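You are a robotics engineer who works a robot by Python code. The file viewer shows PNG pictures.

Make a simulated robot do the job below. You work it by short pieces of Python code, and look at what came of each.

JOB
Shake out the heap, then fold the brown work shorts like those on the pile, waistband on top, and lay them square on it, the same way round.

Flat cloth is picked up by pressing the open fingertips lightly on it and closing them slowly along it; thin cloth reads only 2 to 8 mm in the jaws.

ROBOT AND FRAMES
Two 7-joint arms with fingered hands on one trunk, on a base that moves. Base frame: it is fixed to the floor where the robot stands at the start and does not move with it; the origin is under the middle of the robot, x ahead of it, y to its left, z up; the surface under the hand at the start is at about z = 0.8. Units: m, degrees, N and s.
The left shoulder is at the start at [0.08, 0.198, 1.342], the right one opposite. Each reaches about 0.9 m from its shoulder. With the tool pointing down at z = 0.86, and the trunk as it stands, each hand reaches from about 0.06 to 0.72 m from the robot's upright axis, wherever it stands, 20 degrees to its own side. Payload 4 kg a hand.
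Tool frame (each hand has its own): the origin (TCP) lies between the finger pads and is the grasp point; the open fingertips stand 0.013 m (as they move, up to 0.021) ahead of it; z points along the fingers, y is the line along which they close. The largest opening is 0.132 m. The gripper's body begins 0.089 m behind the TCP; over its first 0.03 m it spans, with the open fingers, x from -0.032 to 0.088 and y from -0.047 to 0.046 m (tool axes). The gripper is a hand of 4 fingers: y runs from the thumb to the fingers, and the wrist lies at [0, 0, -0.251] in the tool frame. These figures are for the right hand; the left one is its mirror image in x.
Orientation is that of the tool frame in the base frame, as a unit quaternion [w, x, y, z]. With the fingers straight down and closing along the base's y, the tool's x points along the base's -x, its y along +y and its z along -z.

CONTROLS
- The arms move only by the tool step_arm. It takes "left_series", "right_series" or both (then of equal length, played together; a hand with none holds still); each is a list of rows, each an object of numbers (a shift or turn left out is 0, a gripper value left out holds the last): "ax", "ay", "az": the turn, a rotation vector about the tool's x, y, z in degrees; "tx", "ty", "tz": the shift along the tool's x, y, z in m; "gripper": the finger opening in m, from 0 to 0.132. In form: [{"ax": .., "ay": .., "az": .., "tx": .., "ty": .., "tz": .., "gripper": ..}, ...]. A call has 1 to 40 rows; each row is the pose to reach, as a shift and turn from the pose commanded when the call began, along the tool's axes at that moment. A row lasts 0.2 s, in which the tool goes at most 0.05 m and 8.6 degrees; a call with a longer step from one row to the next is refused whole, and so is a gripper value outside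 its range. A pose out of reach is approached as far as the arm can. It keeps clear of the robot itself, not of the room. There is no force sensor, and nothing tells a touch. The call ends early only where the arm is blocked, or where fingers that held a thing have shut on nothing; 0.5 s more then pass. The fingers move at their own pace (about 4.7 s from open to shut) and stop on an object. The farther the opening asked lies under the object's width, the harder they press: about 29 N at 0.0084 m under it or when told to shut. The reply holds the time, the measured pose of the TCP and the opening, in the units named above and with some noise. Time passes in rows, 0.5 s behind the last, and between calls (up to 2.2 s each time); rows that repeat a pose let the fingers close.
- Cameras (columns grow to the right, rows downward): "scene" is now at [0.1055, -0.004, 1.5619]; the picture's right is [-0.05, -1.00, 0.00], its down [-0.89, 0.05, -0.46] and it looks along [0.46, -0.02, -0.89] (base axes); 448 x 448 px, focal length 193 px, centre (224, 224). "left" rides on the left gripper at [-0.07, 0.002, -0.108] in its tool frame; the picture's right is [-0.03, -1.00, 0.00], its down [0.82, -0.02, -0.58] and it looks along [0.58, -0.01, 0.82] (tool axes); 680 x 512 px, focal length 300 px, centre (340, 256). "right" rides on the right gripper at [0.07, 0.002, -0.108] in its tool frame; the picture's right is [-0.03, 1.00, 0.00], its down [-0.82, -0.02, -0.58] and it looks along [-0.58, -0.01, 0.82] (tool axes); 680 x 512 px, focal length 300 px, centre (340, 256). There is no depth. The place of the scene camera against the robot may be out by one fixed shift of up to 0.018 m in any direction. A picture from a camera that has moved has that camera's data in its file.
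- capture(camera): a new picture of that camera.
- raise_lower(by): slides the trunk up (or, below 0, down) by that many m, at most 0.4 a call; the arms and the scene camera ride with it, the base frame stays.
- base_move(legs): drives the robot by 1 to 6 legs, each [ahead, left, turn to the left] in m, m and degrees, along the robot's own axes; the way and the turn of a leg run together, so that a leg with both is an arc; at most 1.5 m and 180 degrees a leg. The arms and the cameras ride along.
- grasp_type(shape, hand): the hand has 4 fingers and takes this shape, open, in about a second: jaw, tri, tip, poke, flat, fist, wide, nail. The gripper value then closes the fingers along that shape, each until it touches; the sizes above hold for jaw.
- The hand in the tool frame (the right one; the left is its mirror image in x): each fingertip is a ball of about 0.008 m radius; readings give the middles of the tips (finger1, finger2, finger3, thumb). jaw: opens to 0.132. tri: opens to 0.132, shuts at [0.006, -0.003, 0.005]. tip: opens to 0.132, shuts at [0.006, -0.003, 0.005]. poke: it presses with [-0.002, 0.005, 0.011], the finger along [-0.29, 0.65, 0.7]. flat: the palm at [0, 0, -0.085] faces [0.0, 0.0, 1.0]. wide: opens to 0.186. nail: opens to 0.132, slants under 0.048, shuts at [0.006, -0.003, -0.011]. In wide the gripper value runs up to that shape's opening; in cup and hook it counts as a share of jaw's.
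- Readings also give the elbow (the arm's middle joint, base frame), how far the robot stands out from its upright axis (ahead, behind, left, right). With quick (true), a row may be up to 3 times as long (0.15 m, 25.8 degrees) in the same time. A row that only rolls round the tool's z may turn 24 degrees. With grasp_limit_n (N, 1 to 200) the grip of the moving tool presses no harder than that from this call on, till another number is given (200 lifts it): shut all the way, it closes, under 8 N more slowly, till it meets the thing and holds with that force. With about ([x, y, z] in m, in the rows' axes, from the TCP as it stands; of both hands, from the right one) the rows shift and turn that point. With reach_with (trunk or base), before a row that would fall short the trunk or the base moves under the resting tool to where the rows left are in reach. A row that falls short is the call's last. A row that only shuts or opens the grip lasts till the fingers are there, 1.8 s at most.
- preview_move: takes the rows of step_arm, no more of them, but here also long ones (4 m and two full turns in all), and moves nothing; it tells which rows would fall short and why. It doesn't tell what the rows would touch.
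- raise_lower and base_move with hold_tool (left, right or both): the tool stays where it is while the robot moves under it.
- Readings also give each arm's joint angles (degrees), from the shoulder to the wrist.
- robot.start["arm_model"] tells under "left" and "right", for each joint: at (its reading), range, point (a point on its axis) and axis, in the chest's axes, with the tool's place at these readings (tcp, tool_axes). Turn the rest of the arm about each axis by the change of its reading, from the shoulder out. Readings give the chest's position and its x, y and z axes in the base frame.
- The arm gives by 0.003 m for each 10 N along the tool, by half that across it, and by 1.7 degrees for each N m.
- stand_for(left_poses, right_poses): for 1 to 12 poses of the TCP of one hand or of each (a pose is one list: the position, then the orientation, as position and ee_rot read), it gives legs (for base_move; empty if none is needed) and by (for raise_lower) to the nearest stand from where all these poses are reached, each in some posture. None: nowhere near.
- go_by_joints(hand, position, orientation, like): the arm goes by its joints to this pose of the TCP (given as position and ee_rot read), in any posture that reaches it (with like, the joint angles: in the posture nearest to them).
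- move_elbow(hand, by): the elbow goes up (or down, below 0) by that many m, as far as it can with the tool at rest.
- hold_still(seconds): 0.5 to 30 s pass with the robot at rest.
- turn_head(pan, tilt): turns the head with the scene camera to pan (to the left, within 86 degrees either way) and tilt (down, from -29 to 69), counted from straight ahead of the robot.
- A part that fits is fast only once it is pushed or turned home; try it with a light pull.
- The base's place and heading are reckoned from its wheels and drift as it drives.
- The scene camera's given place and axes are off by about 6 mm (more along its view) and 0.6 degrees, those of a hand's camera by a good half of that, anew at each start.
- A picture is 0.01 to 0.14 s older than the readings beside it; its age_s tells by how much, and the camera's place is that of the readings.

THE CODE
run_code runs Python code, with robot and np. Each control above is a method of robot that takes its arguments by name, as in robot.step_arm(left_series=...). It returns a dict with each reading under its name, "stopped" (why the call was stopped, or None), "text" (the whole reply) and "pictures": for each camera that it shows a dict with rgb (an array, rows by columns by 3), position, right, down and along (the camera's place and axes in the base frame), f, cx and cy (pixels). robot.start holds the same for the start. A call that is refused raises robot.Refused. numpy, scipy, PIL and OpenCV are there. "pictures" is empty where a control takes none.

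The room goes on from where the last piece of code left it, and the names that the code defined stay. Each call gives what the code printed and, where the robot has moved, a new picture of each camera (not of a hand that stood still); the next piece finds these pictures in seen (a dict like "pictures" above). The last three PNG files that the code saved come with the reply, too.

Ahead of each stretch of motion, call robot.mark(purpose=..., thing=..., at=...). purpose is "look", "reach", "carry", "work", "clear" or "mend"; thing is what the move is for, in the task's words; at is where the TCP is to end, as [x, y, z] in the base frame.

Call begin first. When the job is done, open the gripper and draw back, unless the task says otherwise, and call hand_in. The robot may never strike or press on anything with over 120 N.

Request:
begin()

```text
The code runs in /workdir/runs/start0.
clock: 0.0
left_position: [0.3513, 0.1651, 0.9993]
left_ee_rot: [0.0, 0.0, 1.0, -0.001]
left_width: 0.132
left_shape: jaw
left_fingertips: [[-0.0186, 0.0735, 0.0046], [0.0185, 0.0738, 0.0052], [0.018, -0.0737, 0.0054], [-0.0182, -0.0744, 0.0052]]
left_joint angles: [-6.8, -58.6, 95.1, 81.3, 107.1, 162.5, -156.1]
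left_elbow: [0.066, 0.199, 1.141]
right_position: [0.3523, -0.1637, 0.9999]
right_ee_rot: [0.0, 0.0, 1.0, 0.0]
right_width: 0.132
right_shape: jaw
right_fingertips: [[0.0187, 0.0739, 0.0044], [-0.0179, 0.0731, 0.0055], [-0.0173, -0.0741, 0.0049], [0.0187, -0.0731, 0.0046]]
right_joint angles: [-7.1, -57.9, 94.7, 81.3, 105.9, 163.8, 23.0]
right_elbow: [0.067, -0.199, 1.14]
trunk travel left (down, up): [-0.751, 0.089]
robot x, y, heading: [-0.0044, 0.0029, -0.0]
stands out: [0.45, 0.28, 0.28, 0.28]
chest position: [0.001, 0.0, 1.3416]
chest axes: [[1.0, 0.0, -0.0007], [0.0, 1.0, 0.0], [0.0007, 0.0, 1.0]]
head pan, tilt: [-3.0, 62.7]
at 0 s; pictures: scene, right, left
```

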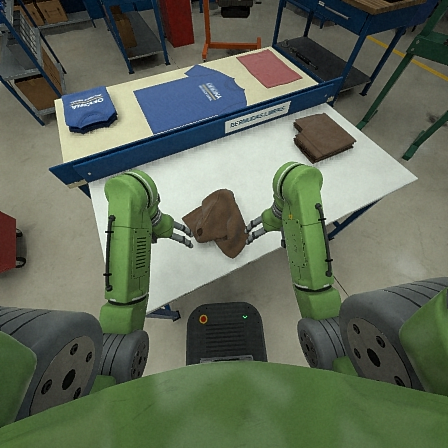

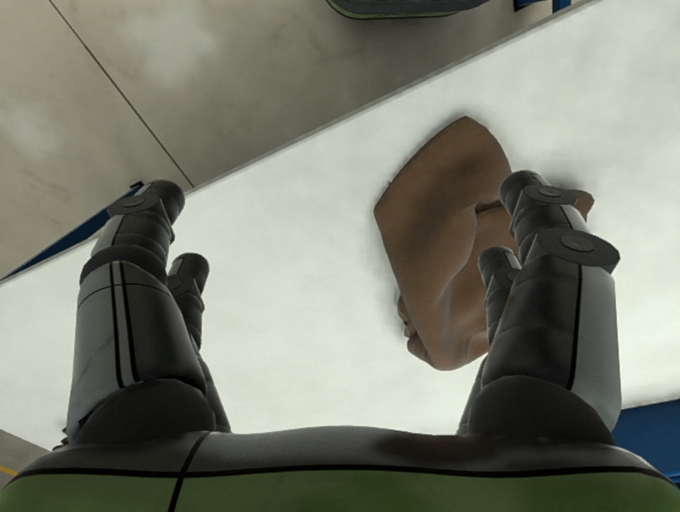

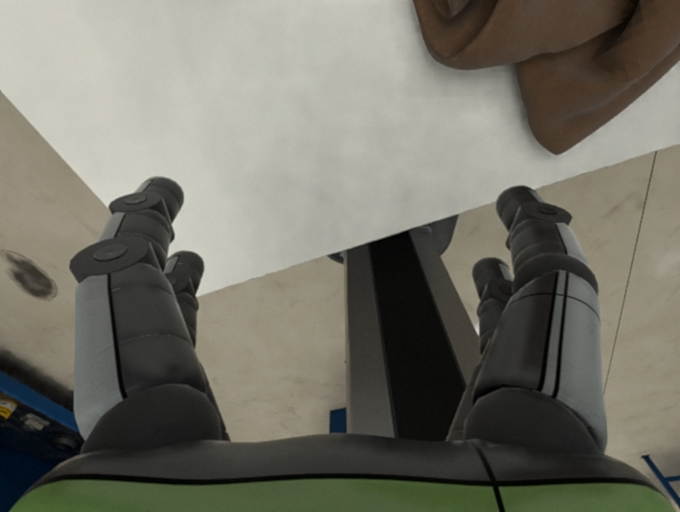

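```python
import numpy as np, cv2
from PIL import Image
print(robot.start.keys())
for k,p in robot.start['pictures'].items():
    print(k,{a:(np.round(b,4).tolist() if a!='rgb' else b.shape) for a,b in p.items() if not isinstance(b,str)})
print(robot.start['arm_model'])
p=robot.start['pictures']['scene']
im=Image.fromarray(p['rgb'])
im.resize((1344,1344),Image.LANCZOS).save('s.png')
im.crop((270,90,380,180)).resize((1100,900),Image.BICUBIC).save('pile.png')
im.crop((160,170,270,270)).resize((1100,1000),Image.BICUBIC).save('heap.png')
```

```text
dict_keys(['stopped', 'text', 'clock', 'left_position', 'left_ee_rot', 'left_width', 'left_shape', 'left_fingertips', 'left_joint angles', 'left_elbow', 'right_position', 'right_ee_rot', 'right_width', 'right_shape', 'right_fingertips', 'right_joint angles', 'right_elbow', 'trunk travel left (down, up)', 'robot x, y, heading', 'stands out', 'chest position', 'chest axes', 'head pan, tilt', 'pictures', 'arm_model'])
scene {'position': [0.1055, -0.004, 1.5619], 'right': [-0.0525, -0.9986, 0.0], 'down': [-0.8874, 0.0467, -0.4587], 'along': [0.458, -0.0241, -0.8886], 'f': 193.4, 'cx': 224.0, 'cy': 224.0, 'age_s': 0.097, 'rgb': (448, 448, 3)}
right {'position': [0.2824, -0.1623, 1.1074], 'right': [0.0275, 0.9996, 0.0004], 'down': [0.8156, -0.0226, 0.5782], 'along': [0.578, -0.0156, -0.8159], 'f': 299.8, 'cx': 340.0, 'cy': 256.0, 'age_s': 0.092, 'rgb': (512, 680, 3)}
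left {'position': [0.421, 0.1656, 1.1082], 'right': [0.0239, -0.9998, 0.001], 'down': [-0.8165, -0.0189, 0.577], 'along': [-0.5768, -0.0146, -0.8168], 'f': 299.8, 'cx': 340.0, 'cy': 256.0, 'age_s': 0.115, 'rgb': (512, 680, 3)}
{'left': {'at': [-6.77, -58.61, 95.11, 81.28, 107.14, 162.52, -156.08], 'range': [[-107.0, 107.0], [-66.0, 124.0], [-26.0, 95.0], [2.0, 147.0], [-164.0, 164.0], [-164.0, 164.0], [-172.0, 172.0]], 'point': [[0.0789, 0.1975, 0.1002], [0.079, 0.1975, 0.0002], [-0.0633, 0.2144, -0.0874], [0.0648, 0.1992, -0.2009], [0.1672, 0.1871, -0.1872], [0.3494, 0.1654, -0.0903], [0.3495, 0.1653, -0.1603]], 'axis': [[-0.0007, 0.0, 1.0], [-0.118, -0.993, -0.0001], [-0.118, -0.993, -0.0001], [-0.118, -0.993, -0.0001], [-0.8782, 0.1044, -0.4667], [-0.7927, 0.3512, 0.4984], [-0.0018, 0.0011, 1.0]], 'slides': [False, False, False, False, False, False, False], 'tcp': [0.3499, 0.1651, -0.3417], 'tool_axes': [[-1.0, -0.0006, -0.0018], [-0.0006, 1.0, -0.0011], [0.0018, -0.0011, -1.0]]}, 'right': {'at': [-7.09, -57.88, 94.72, 81.27, 105.86, 163.85, 22.95], 'range': [[-107.0, 107.0], [-66.0, 124.0], [-26.0, 95.0], [2.0, 147.0], [-164.0, 164.0], [-164.0, 164.0], [-172.0, 172.0]], 'point': [[0.0789, -0.1975, 0.1002], [0.079, -0.1975, 0.0002], [-0.0621, -0.2151, -0.0892], [0.0666, -0.1991, -0.2019], [0.1689, -0.1864, -0.1876], [0.3504, -0.1638, -0.0897], [0.3505, -0.1637, -0.1597]], 'axis': [[0.0007, 0.0, -1.0], [0.1235, -0.9923, 0.0001], [0.1235, -0.9923, 0.0001], [0.1235, -0.9923, 0.0001], [0.875, 0.1089, 0.4718], [0.7984, 0.3378, -0.4985], [0.0019, 0.0005, -1.0]], 'slides': [False, False, False, False, False, False, False], 'tcp': [0.3509, -0.1637, -0.3411], 'tool_axes': [[-1.0, 0.0001, -0.0019], [0.0001, 1.0, 0.0004], [0.0019, 0.0005, -1.0]]}}
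at 0 s; pictures: s.png, pile.png, heap.png
```

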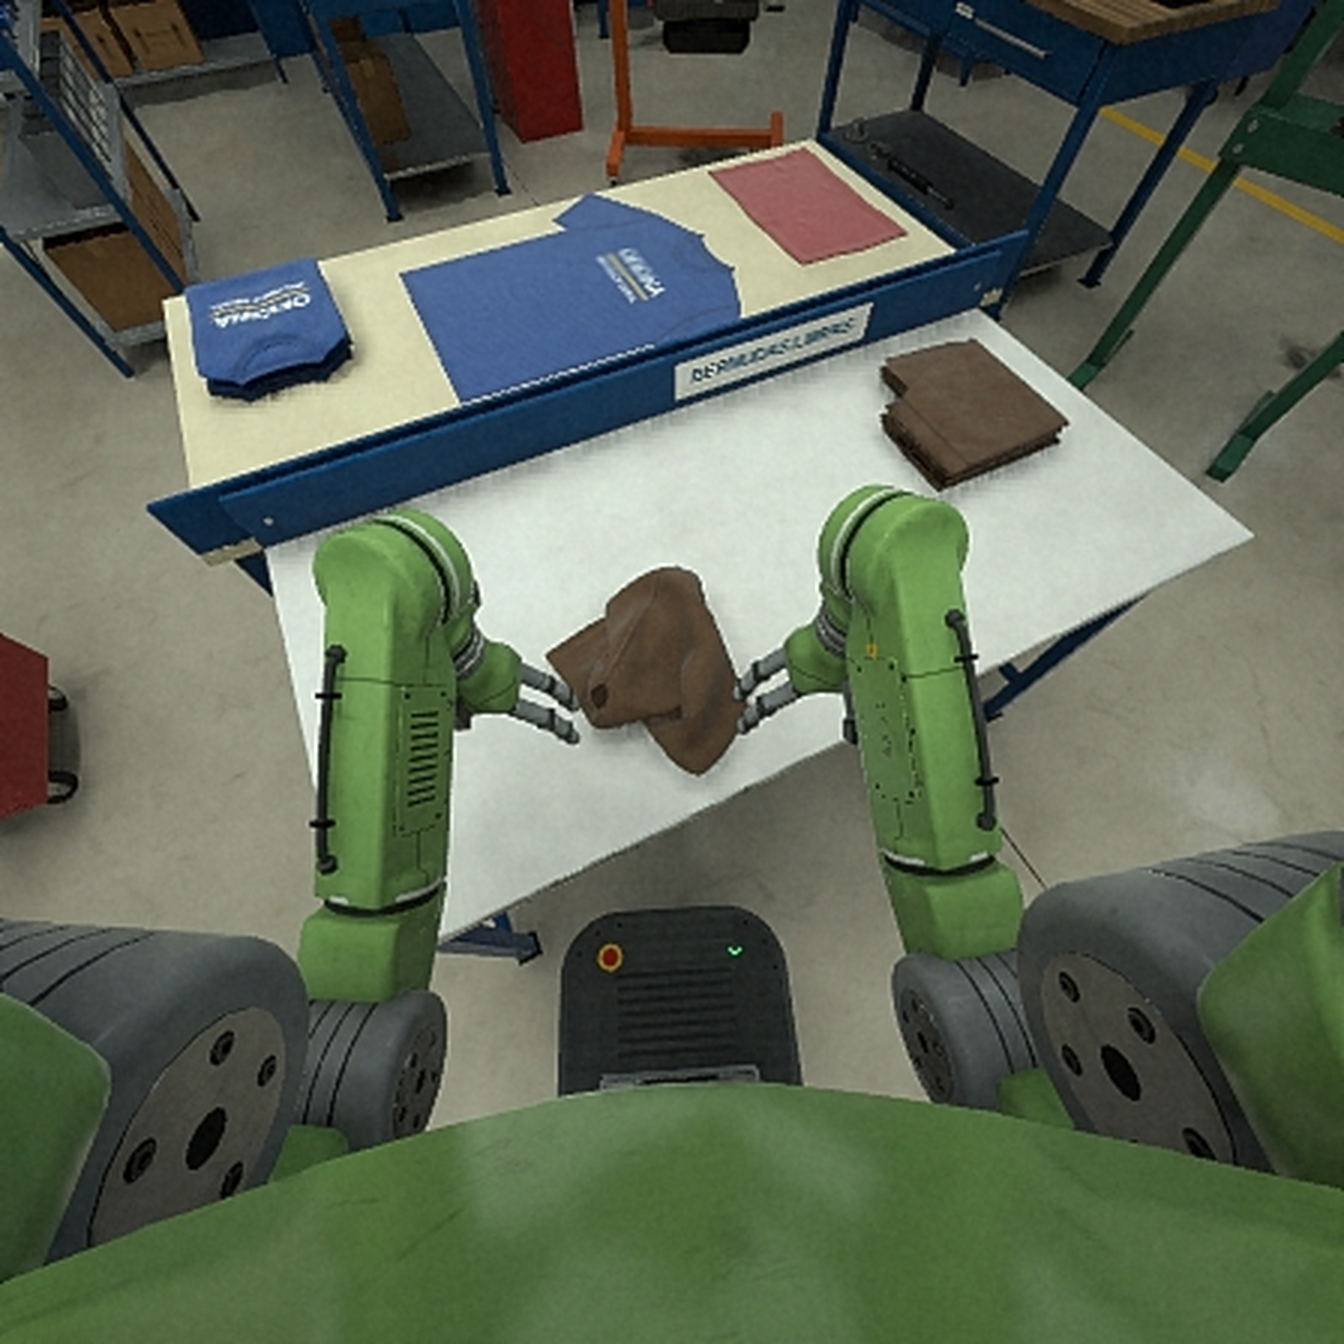

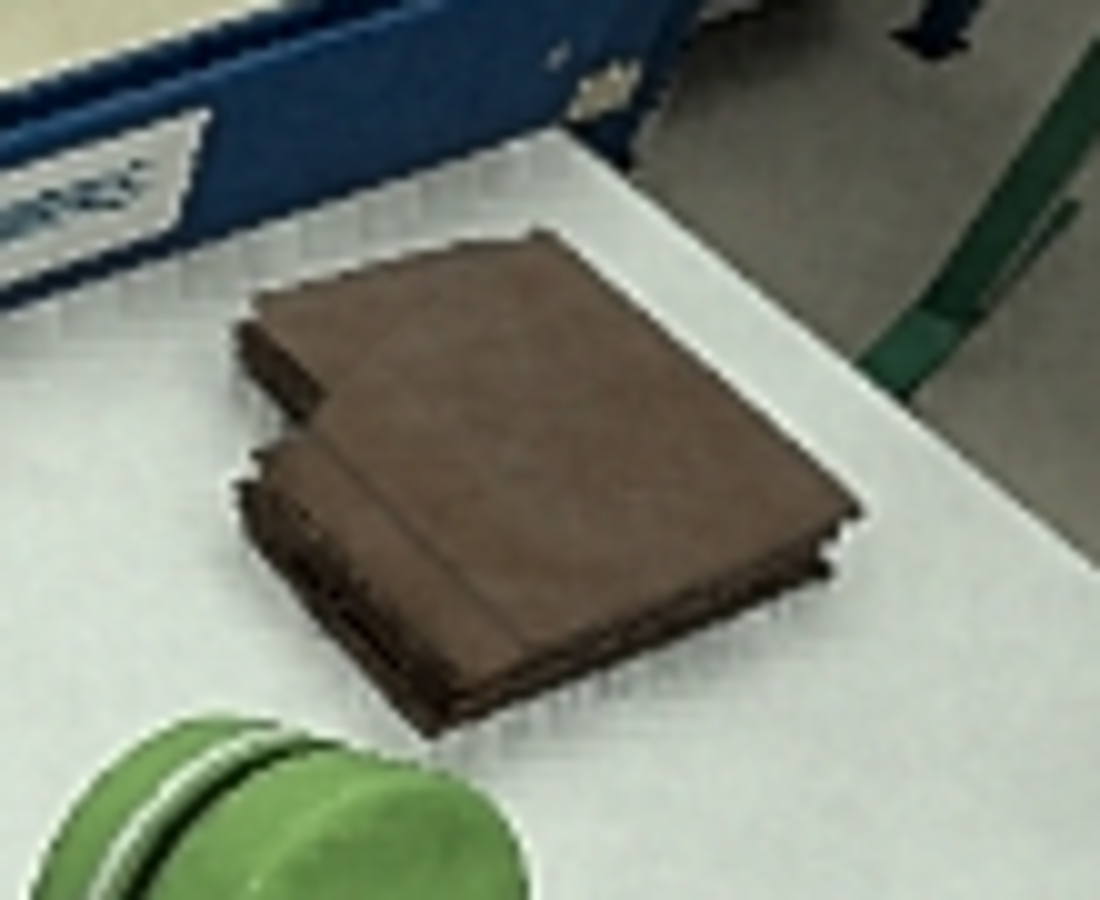

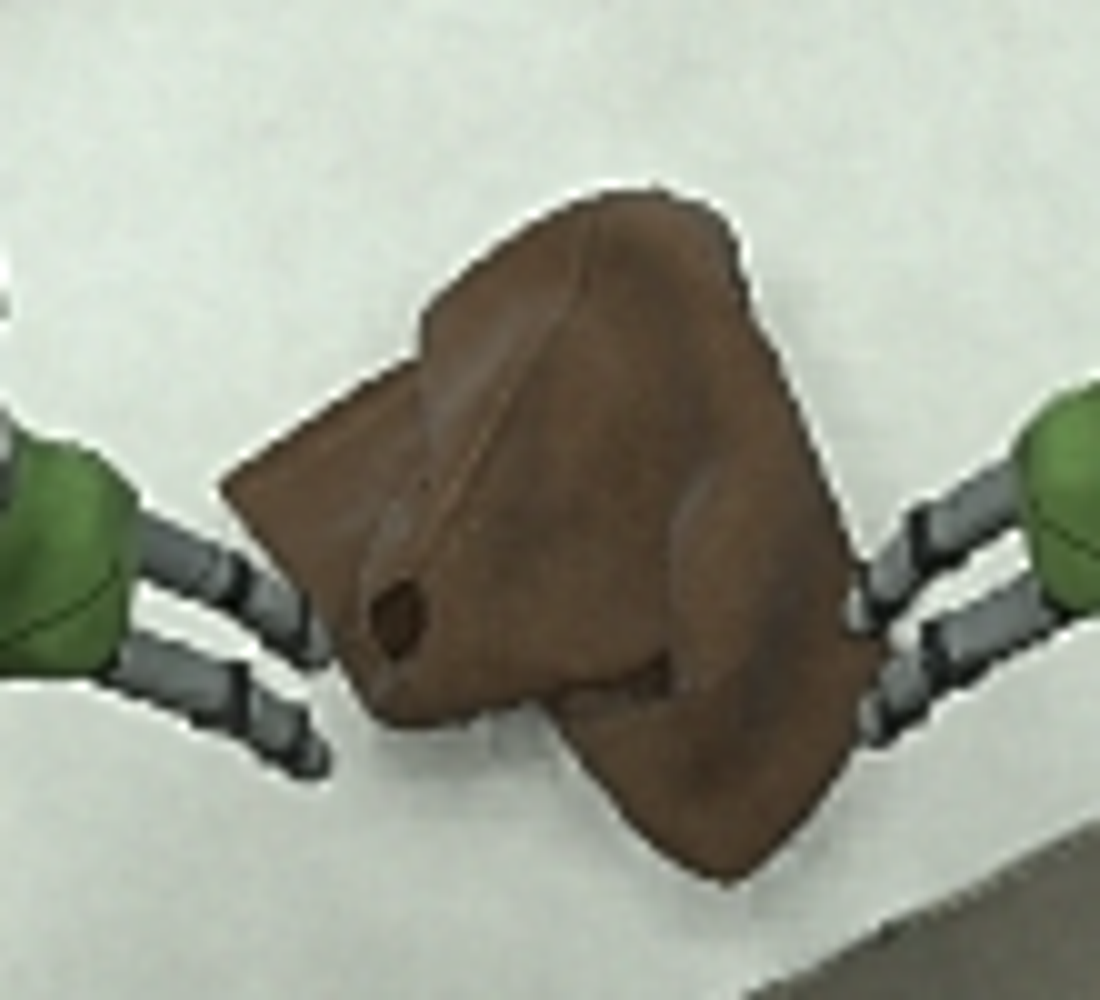

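```python
from scipy.spatial.transform import Rotation as R
def ray(p,u,v):
    d=np.array(p['along'])+np.array(p['right'])*(u-p['cx'])/p['f']+np.array(p['down'])*(v-p['cy'])/p['f']
    return np.array(p['position']),d
def onz(p,u,v,z=0.8):
    o,d=ray(p,u,v); return o+d*(z-o[2])/d[2]
def proj(p,X):
    X=np.asarray(X,float); d=X-np.array(p['position'])
    zz=d@np.array(p['along'])
    return np.stack([p['cx']+p['f']*(d@np.array(p['right']))/zz, p['cy']+p['f']*(d@np.array(p['down']))/zz],-1)
def tri(obs):
    A=np.zeros((3,3));b=np.zeros(3)
    for p,u,v in obs:
        o,d=ray(p,u,v); d=d/np.linalg.norm(d); M=np.eye(3)-np.outer(d,d); A+=M;b+=M@o
    X=np.linalg.solve(A,b)
    return X,[np.round(proj(p,X)-[u,v],1) for p,u,v in obs]
def cap(cam,n=1):
    ims=[]
    for i in range(n):
        p=robot.capture(camera=cam)['pictures'][cam]; ims.append(p['rgb'].astype(np.float32))
    p=dict(p); p['rgb']=np.clip(np.mean(ims,0),0,255).astype(np.uint8); p['f32']=np.mean(ims,0); return p
def ortho(p,xr,yr,z=0.8,res=0.001,grid=0.05,gam=1.0,frame=None,name=None):
    xs=np.arange(xr[1],xr[0],-res); ys=np.arange(yr[1],yr[0],-res)
    X,Y=np.meshgrid(xs,ys,indexing='ij')
    P=np.stack([X,Y,np.full_like(X,z)],-1)
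    if frame is not None: P=frame(P)
    uv=proj(p,P).astype(np.float32)
    src=p.get('f32',p['rgb'].astype(np.float32))
    im=cv2.remap(src,uv[...,0]-0.5,uv[...,1]-0.5,cv2.INTER_CUBIC)
    im=np.ascontiguousarray((255*np.clip(im/255,0,1)**gam).astype(np.uint8))
    if grid:
        for x in np.arange(np.ceil(xr[0]/grid)*grid,xr[1],grid):
            r=int(round((xr[1]-x)/res)); cv2.line(im,(0,r),(12,r),(255,0,0),1); cv2.putText(im,'%.2f'%x,(14,r+4),0,0.4,(255,0,0),1)
            for y in np.arange(np.ceil(yr[0]/grid)*grid,yr[1],grid):
                c=int(round((yr[1]-y)/res)); cv2.circle(im,(c,r),1,(0,255,255),-1)
        for y in np.arange(np.ceil(yr[0]/grid)*grid,yr[1],grid):
            c=int(round((yr[1]-y)/res)); cv2.line(im,(c,0),(c,12),(255,0,0),1); cv2.putText(im,'%.2f'%y,(c-16,24),0,0.4,(255,0,0),1)
    if name: Image.fromarray(im).save(name)
    return im
S0=cap('scene',10)
print(robot.capture(camera='scene')['text'][:60])
for n,(u,v) in dict(fr=(1253,537),br=(980,309),bl=(265,548),nearL=(445,935),nearM=(840,741)).items():
    print(n,onz(S0,u/3,v/3))
ortho(S0,(0.0,1.1),(-1.0,0.6),res=0.00125,grid=0.1,name='o.png')
ortho(S0,(0.45,0.95),(-0.8,-0.3),z=0.83,res=0.0005,gam=0.6,name='o2.png')
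```

```text
taken
fr [ 0.70177718 -1.01250862  0.8       ]
br [ 1.3533425  -0.74286364  0.8       ]
bl [0.76516226 0.6382543  0.8       ]
nearL [0.15850802 0.26543156 0.8       ]
nearM [ 0.37795064 -0.25256444  0.8       ]
at 0 s; pictures: o.png, o2.png
```

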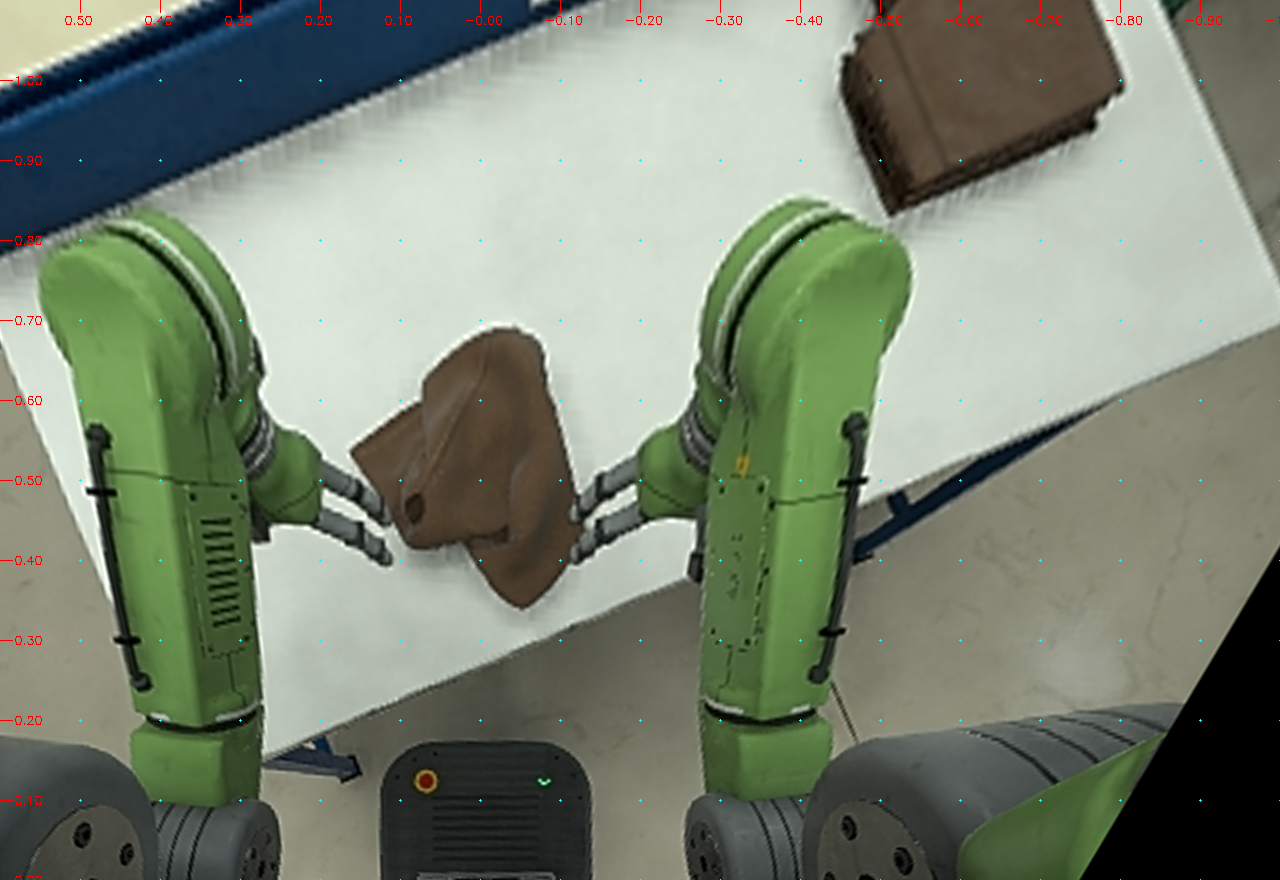

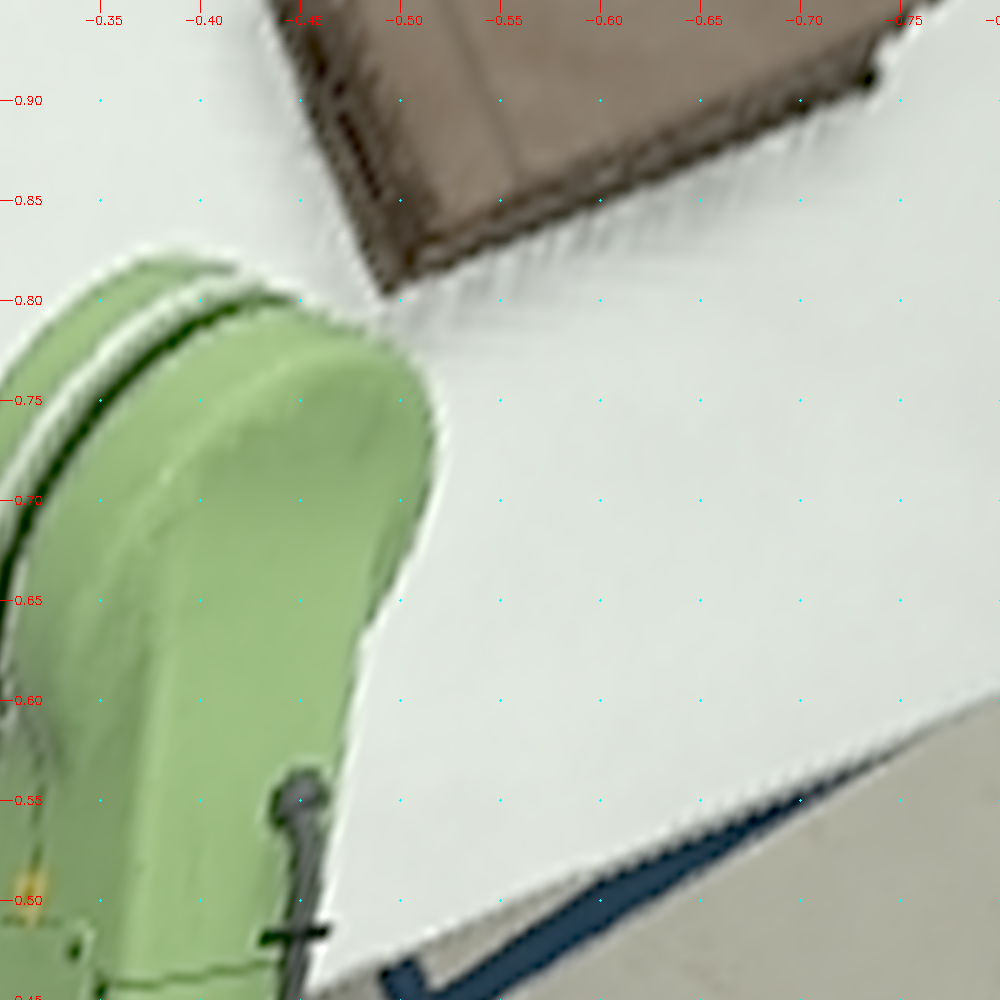

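```python
TH=np.radians(23.0)
Rt=np.array([[np.cos(TH),-np.sin(TH),0],[np.sin(TH),np.cos(TH),0],[0,0,1]])
def T2B(P): return np.asarray(P,float)@Rt.T
def B2T(P): return np.asarray(P,float)@Rt
ortho(S0,(0.15,1.05),(-1.3,0.4),res=0.00125,grid=0.1,frame=T2B,name='o.png')
ortho(S0,(0.48,0.98),(-1.2,-0.7),z=0.84,res=0.0005,gam=0.7,frame=T2B,name='o2.png')
def enh(p,box,scale,name,gam=0.6,gain=1.0):
    src=p.get('f32',p['rgb'].astype(np.float32))
    c=src[box[1]:box[3],box[0]:box[2]]
    c=cv2.resize(c,None,fx=scale,fy=scale,interpolation=cv2.INTER_CUBIC)
    Image.fromarray((255*np.clip(c*gain/255,0,1)**gam).astype(np.uint8)).save(name)
enh(S0,(280,100,370,175),12,'pile.png',gam=1.0,gain=2.2)
```

```text
at 0 s; pictures: o.png, o2.png, pile.png
```

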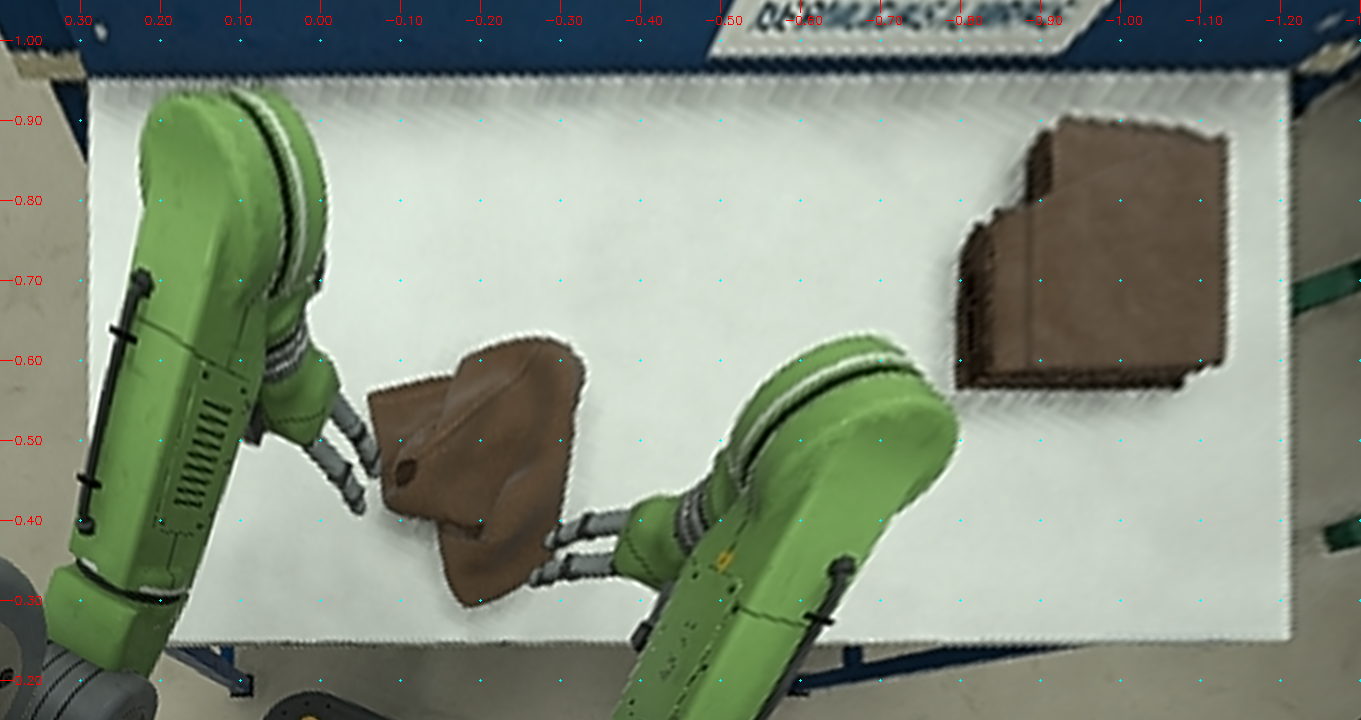

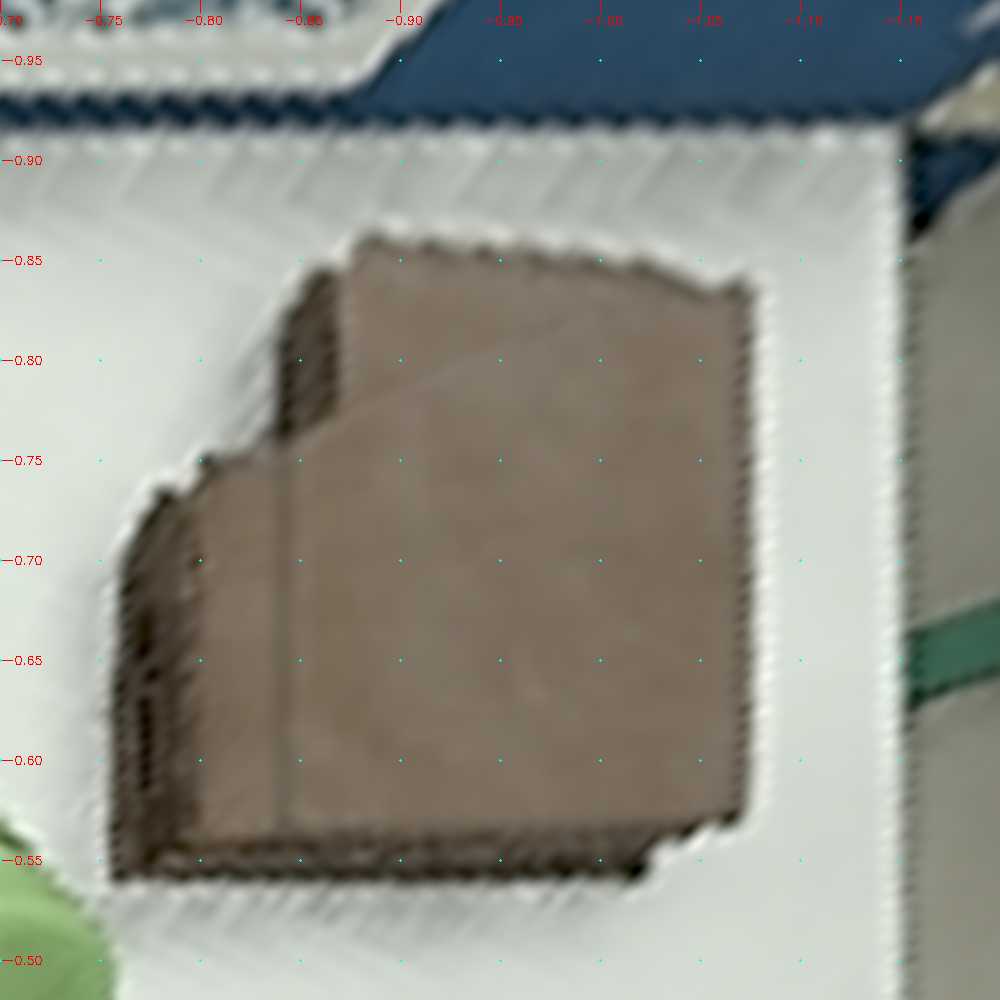

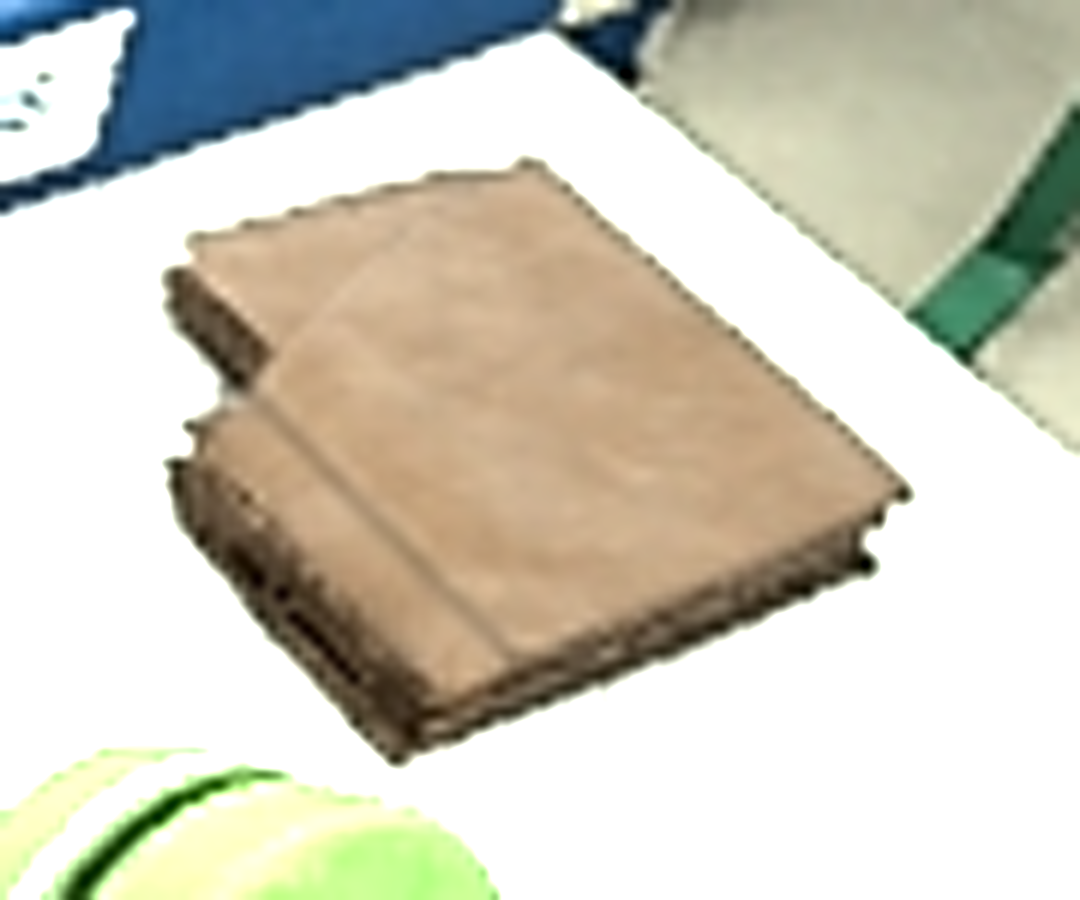

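```python
R0=cap('right',6); L0=cap('left',6)
enh(R0,(350,90,620,390),4,'r.png',gam=1.0,gain=1.9)
enh(L0,(390,0,680,180),4,'l.png',gam=1.0,gain=2.2)
enh(S0,(172,180,262,265),12,'heap.png',gam=1.0,gain=1.9)
```

```text
at 0 s; pictures: r.png, l.png, heap.png
```

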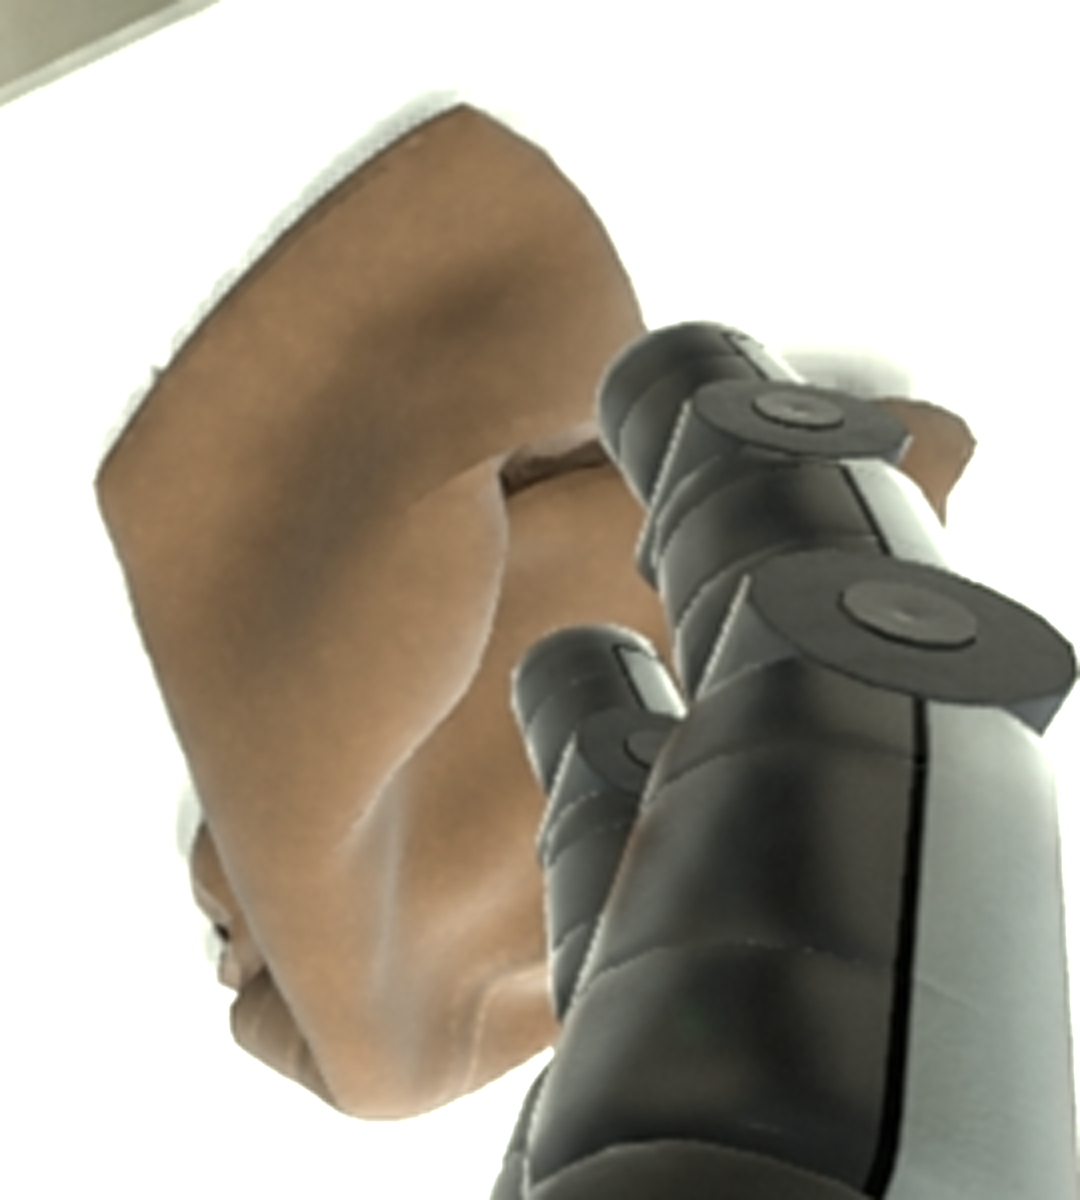

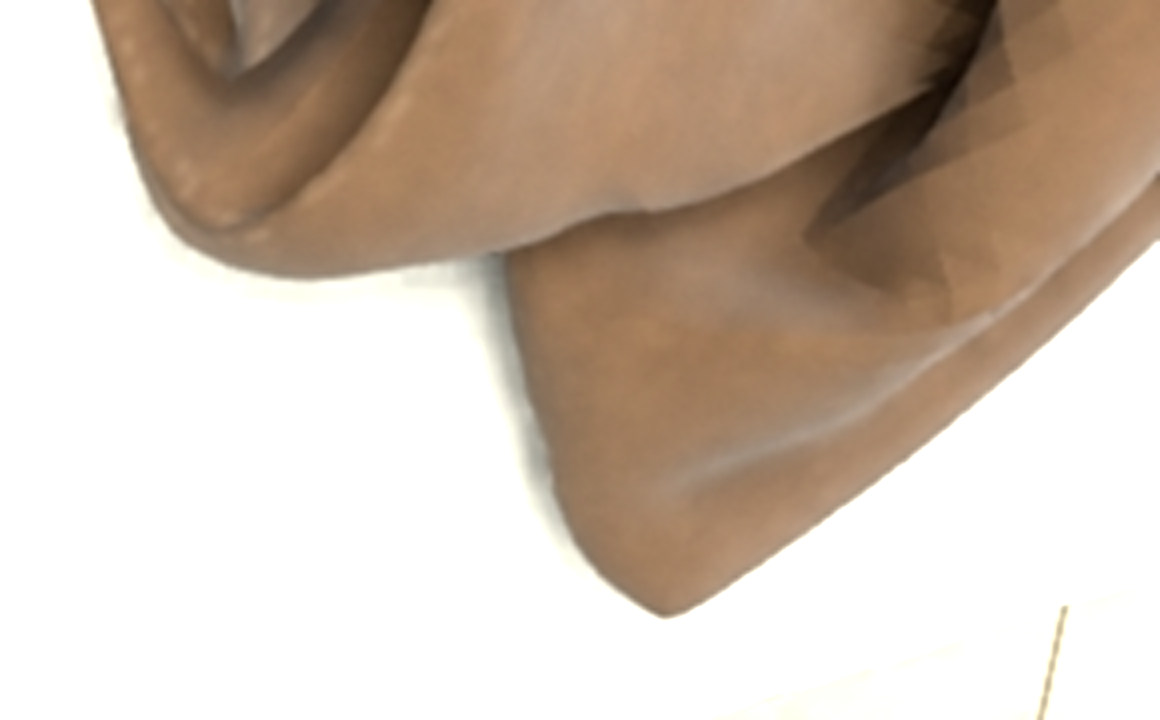

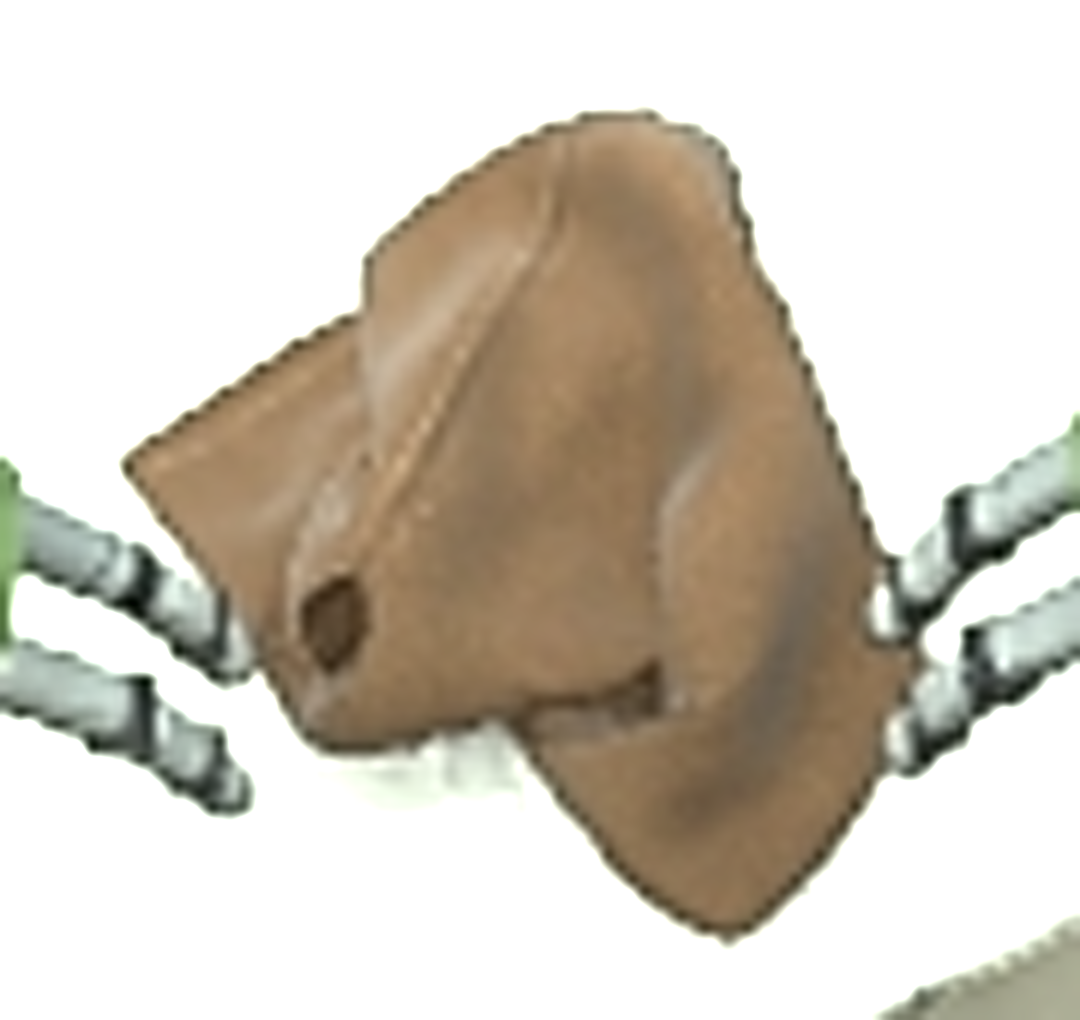

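```python
print('feet',B2T(onz(S0,530/3,960/3,0)),B2T(onz(S0,990/3,718/3,0)))
print('base front',onz(S0,222,302,0.25),onz(S0,222,302,0.15))
# heap near corner in three cameras
obs=[(S0,172+728/12,180+940/12),(R0,350+463/4,90+103/4),(L0,390+668/4,617/4)]
print(tri(obs)); print(tri(obs[1:]))
# near table edge seen by the cameras: fit at different z
def edgepts(p,segs):
    g=p['f32'].mean(2); out=[]
    for (u,v0,v1) in segs:
        col=g[v0:v1,u-1:u+2].mean(1); d=np.abs(np.diff(col)); i=np.argmax(d); lo=max(i-1,0);hi=i+2
        out.append((u+0.5,v0+1+np.sum(d[lo:hi]*np.arange(lo,min(hi,len(d))))/d[lo:hi].sum()))
    return out
eR=edgepts(R0,[(u,int(188-(u-195)*0.465)-9,int(188-(u-195)*0.465)+9) for u in range(210,480,30)])
eL=edgepts(L0,[(u,int(296-(u-200)*0.318)-9,int(296-(u-200)*0.318)+9) for u in list(range(220,480,30))+[600,630,660]])
eS=edgepts(S0,[(u,int(311.7-(u-148.3)*0.491)-4,int(311.7-(u-148.3)*0.491)+5) for u in list(range(185,275,10))+[390,400,410]])
for z in (0.78,0.79,0.8,0.81,0.82):
    print(z,[np.round(np.mean([B2T(onz(p,u,v,z))[0] for u,v in e]),4) for p,e in ((R0,eR),(L0,eL),(S0,eS))])
for p,e in ((R0,eR),(L0,eL),(S0,eS)): print(np.round([B2T(onz(p,u,v,0.8))[:2] for u,v in e],3).tolist())
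AM=robot.start['arm_model']
def fk(h,q):
    m=AM[h]; Rr=np.eye(3); t=np.zeros(3); pts=[]
    for i in range(7):
        a=np.array(m['axis'][i]); a=a/np.linalg.norm(a); c=np.array(m['point'][i])
        pts.append(Rr@c+t)
        Ri=R.from_rotvec(a*np.radians(q[i]-m['at'][i])).as_matrix()
        t=Rr@(c-Ri@c)+t; Rr=Rr@Ri
    return Rr@np.array(m['tcp'])+t, Rr@np.array(m['tool_axes']).T, pts
print(fk('left',AM['left']['at'])[:2])
import inspect
print([m for m in dir(robot) if not m.startswith('_')])
```

```text
feet [0.26776692 0.25209179 0.        ] [ 0.27879151 -1.16412186  0.        ]
base front [0.22848638 0.00218476 0.25      ] [0.23786105 0.0026562  0.15      ]
(array([ 0.33784814, -0.05000306,  0.81055608]), [array([-0.2, -0.3]), array([-0.7, -1.6]), array([0.3, 0.1])])
(array([ 0.33862376, -0.04923969,  0.81142636]), [array([ 0.3, -0.5]), array([ 0.4, -0.5])])
0.78 [np.float64(0.2555), np.float64(0.243), np.float64(0.253)]
0.79 [np.float64(0.2537), np.float64(0.2494), np.float64(0.251)]
0.8 [np.float64(0.2519), np.float64(0.2558), np.float64(0.249)]
0.81 [np.float64(0.2501), np.float64(0.2621), np.float64(0.2469)]
0.82 [np.float64(0.2483), np.float64(0.2685), np.float64(0.2449)]
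[[0.251, -0.437], [0.251, -0.399], [0.251, -0.362], [0.252, -0.328], [0.252, -0.295], [0.252, -0.264], [0.252, -0.234], [0.253, -0.206], [0.253, -0.18]]
[[0.259, 0.24], [0.259, 0.192], [0.257, 0.148], [0.258, 0.105], [0.256, 0.065], [0.255, 0.026], [0.255, -0.012], [0.255, -0.048], [0.255, -0.082], [0.254, -0.226], [0.254, -0.254], [0.253, -0.28]]
[[0.249, 0.04], [0.248, 0.0], [0.248, -0.041], [0.248, -0.083], [0.248, -0.126], [0.249, -0.17], [0.249, -0.215], [0.248, -0.261], [0.25, -0.31], [0.25, -1.017], [0.25, -1.084], [0.25, -1.155]]
(array([ 0.3499,  0.1651, -0.3417]), array([[-1.0e+00, -6.0e-04,  1.8e-03],
       [-6.0e-04,  1.0e+00, -1.1e-03],
       [-1.8e-03, -1.1e-03, -1.0e+00]]))
['Refused', 'start']
at 0 s; pictures: none, as the robot has not moved
```

```python
ST=dict(robot.start)
def upd(r):
    for k,v in r.items():
        if k not in('pictures','text'): ST[k]=v
    return r
def leg_to(u,v,hd=23.0):
    x,y,h=ST['robot x, y, heading']; tgt=T2B([u,v,0])[:2]; h0=np.radians(h); th=np.radians(hd-h)
    d=np.array([[np.cos(h0),np.sin(h0)],[-np.sin(h0),np.cos(h0)]])@(tgt-[x,y])
    if abs(th)>1e-4:
        V=np.array([[np.sin(th),-(1-np.cos(th))],[1-np.cos(th),np.sin(th)]])/th
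        d=np.linalg.solve(V,d)
    return [float(d[0]),float(d[1]),float(hd-h)]
lg=leg_to(0.07,-0.28); print(lg)
robot.mark(purpose='reach',thing='heap of brown work shorts',at=T2B([0.42,-0.115,1.0]).tolist())
r=upd(robot.base_move(legs=[lg])); print(r['text'])
print(B2T([*ST['robot x, y, heading'][:2],0]))
```

```text
[0.12901575680799837, -0.2659240568244054, 23.0]
clock: 2.6
left_position: [0.4437, 0.0477, 0.9994]
left_ee_rot: [-0.001, -0.195, 0.981, 0.0]
left_width: 0.132
left_shape: jaw
left_fingertips: [[-0.0186, 0.0735, 0.0046], [0.0185, 0.0738, 0.0052], [0.018, -0.0737, 0.0054], [-0.0182, -0.0744, 0.0052]]
left_joint angles: [-6.8, -58.6, 95.2, 81.1, 107.1, 162.6, -156.1]
left_elbow: [0.166, -0.029, 1.141]
right_position: [0.5701, -0.2557, 0.9992]
right_ee_rot: [-0.001, -0.195, 0.981, 0.001]
right_width: 0.132
right_shape: jaw
right_fingertips: [[0.0187, 0.0739, 0.0044], [-0.0179, 0.0731, 0.0055], [-0.0173, -0.0741, 0.0049], [0.0187, -0.0731, 0.0046]]
right_joint angles: [-7.1, -57.9, 94.7, 81.2, 105.9, 163.9, 22.9]
right_elbow: [0.319, -0.396, 1.14]
trunk travel left (down, up): [-0.751, 0.089]
robot x, y, heading: [0.1811, -0.2347, 22.4]
stands out: [0.45, 0.28, 0.28, 0.28]
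chest position: [0.1832, -0.239, 1.3416]
chest axes: [[0.9241, 0.3821, -0.0014], [-0.3821, 0.9241, 0.0011], [0.0017, -0.0005, 1.0]]
head pan, tilt: [-3.0, 62.7]
[ 0.07499883 -0.2868039   0.        ]
at 3 s; pictures: scene, right, left
```

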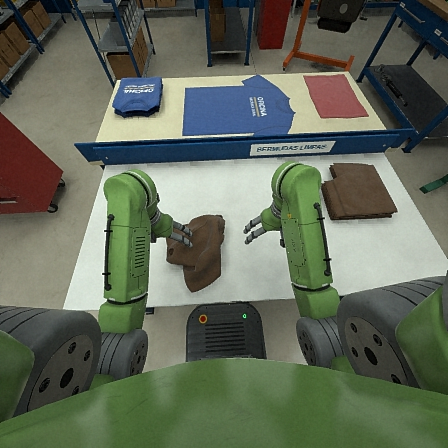

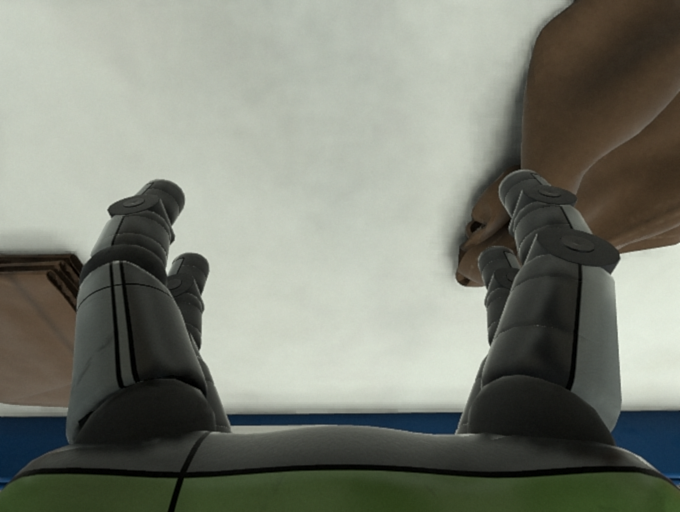

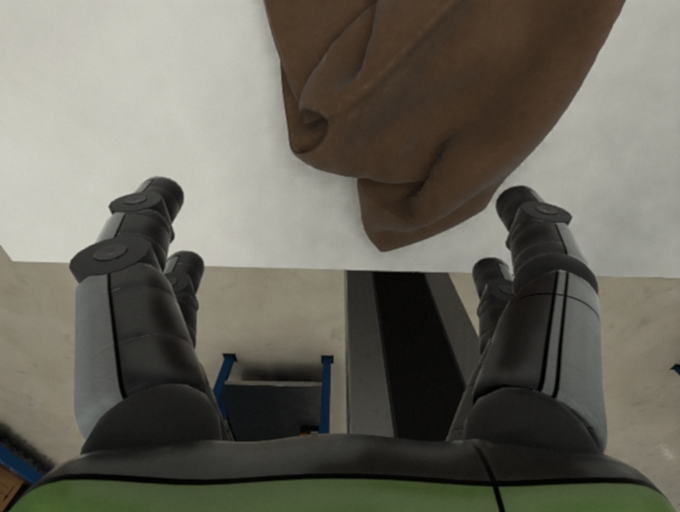

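```python
S1=cap('scene',10);R1=cap('right',8); L1=cap('left',8)
enh(R1,(430,0,680,300),4,'r.png',gam=1.0,gain=2.6)
enh(L1,(250,0,630,260),3.5,'l.png',gam=1.0,gain=2.6)
enh(R1,(0,235,110,420),6,'pile.png',gam=1.0,gain=2.2)
```

```text
at 3 s; pictures: r.png, l.png, pile.png
```

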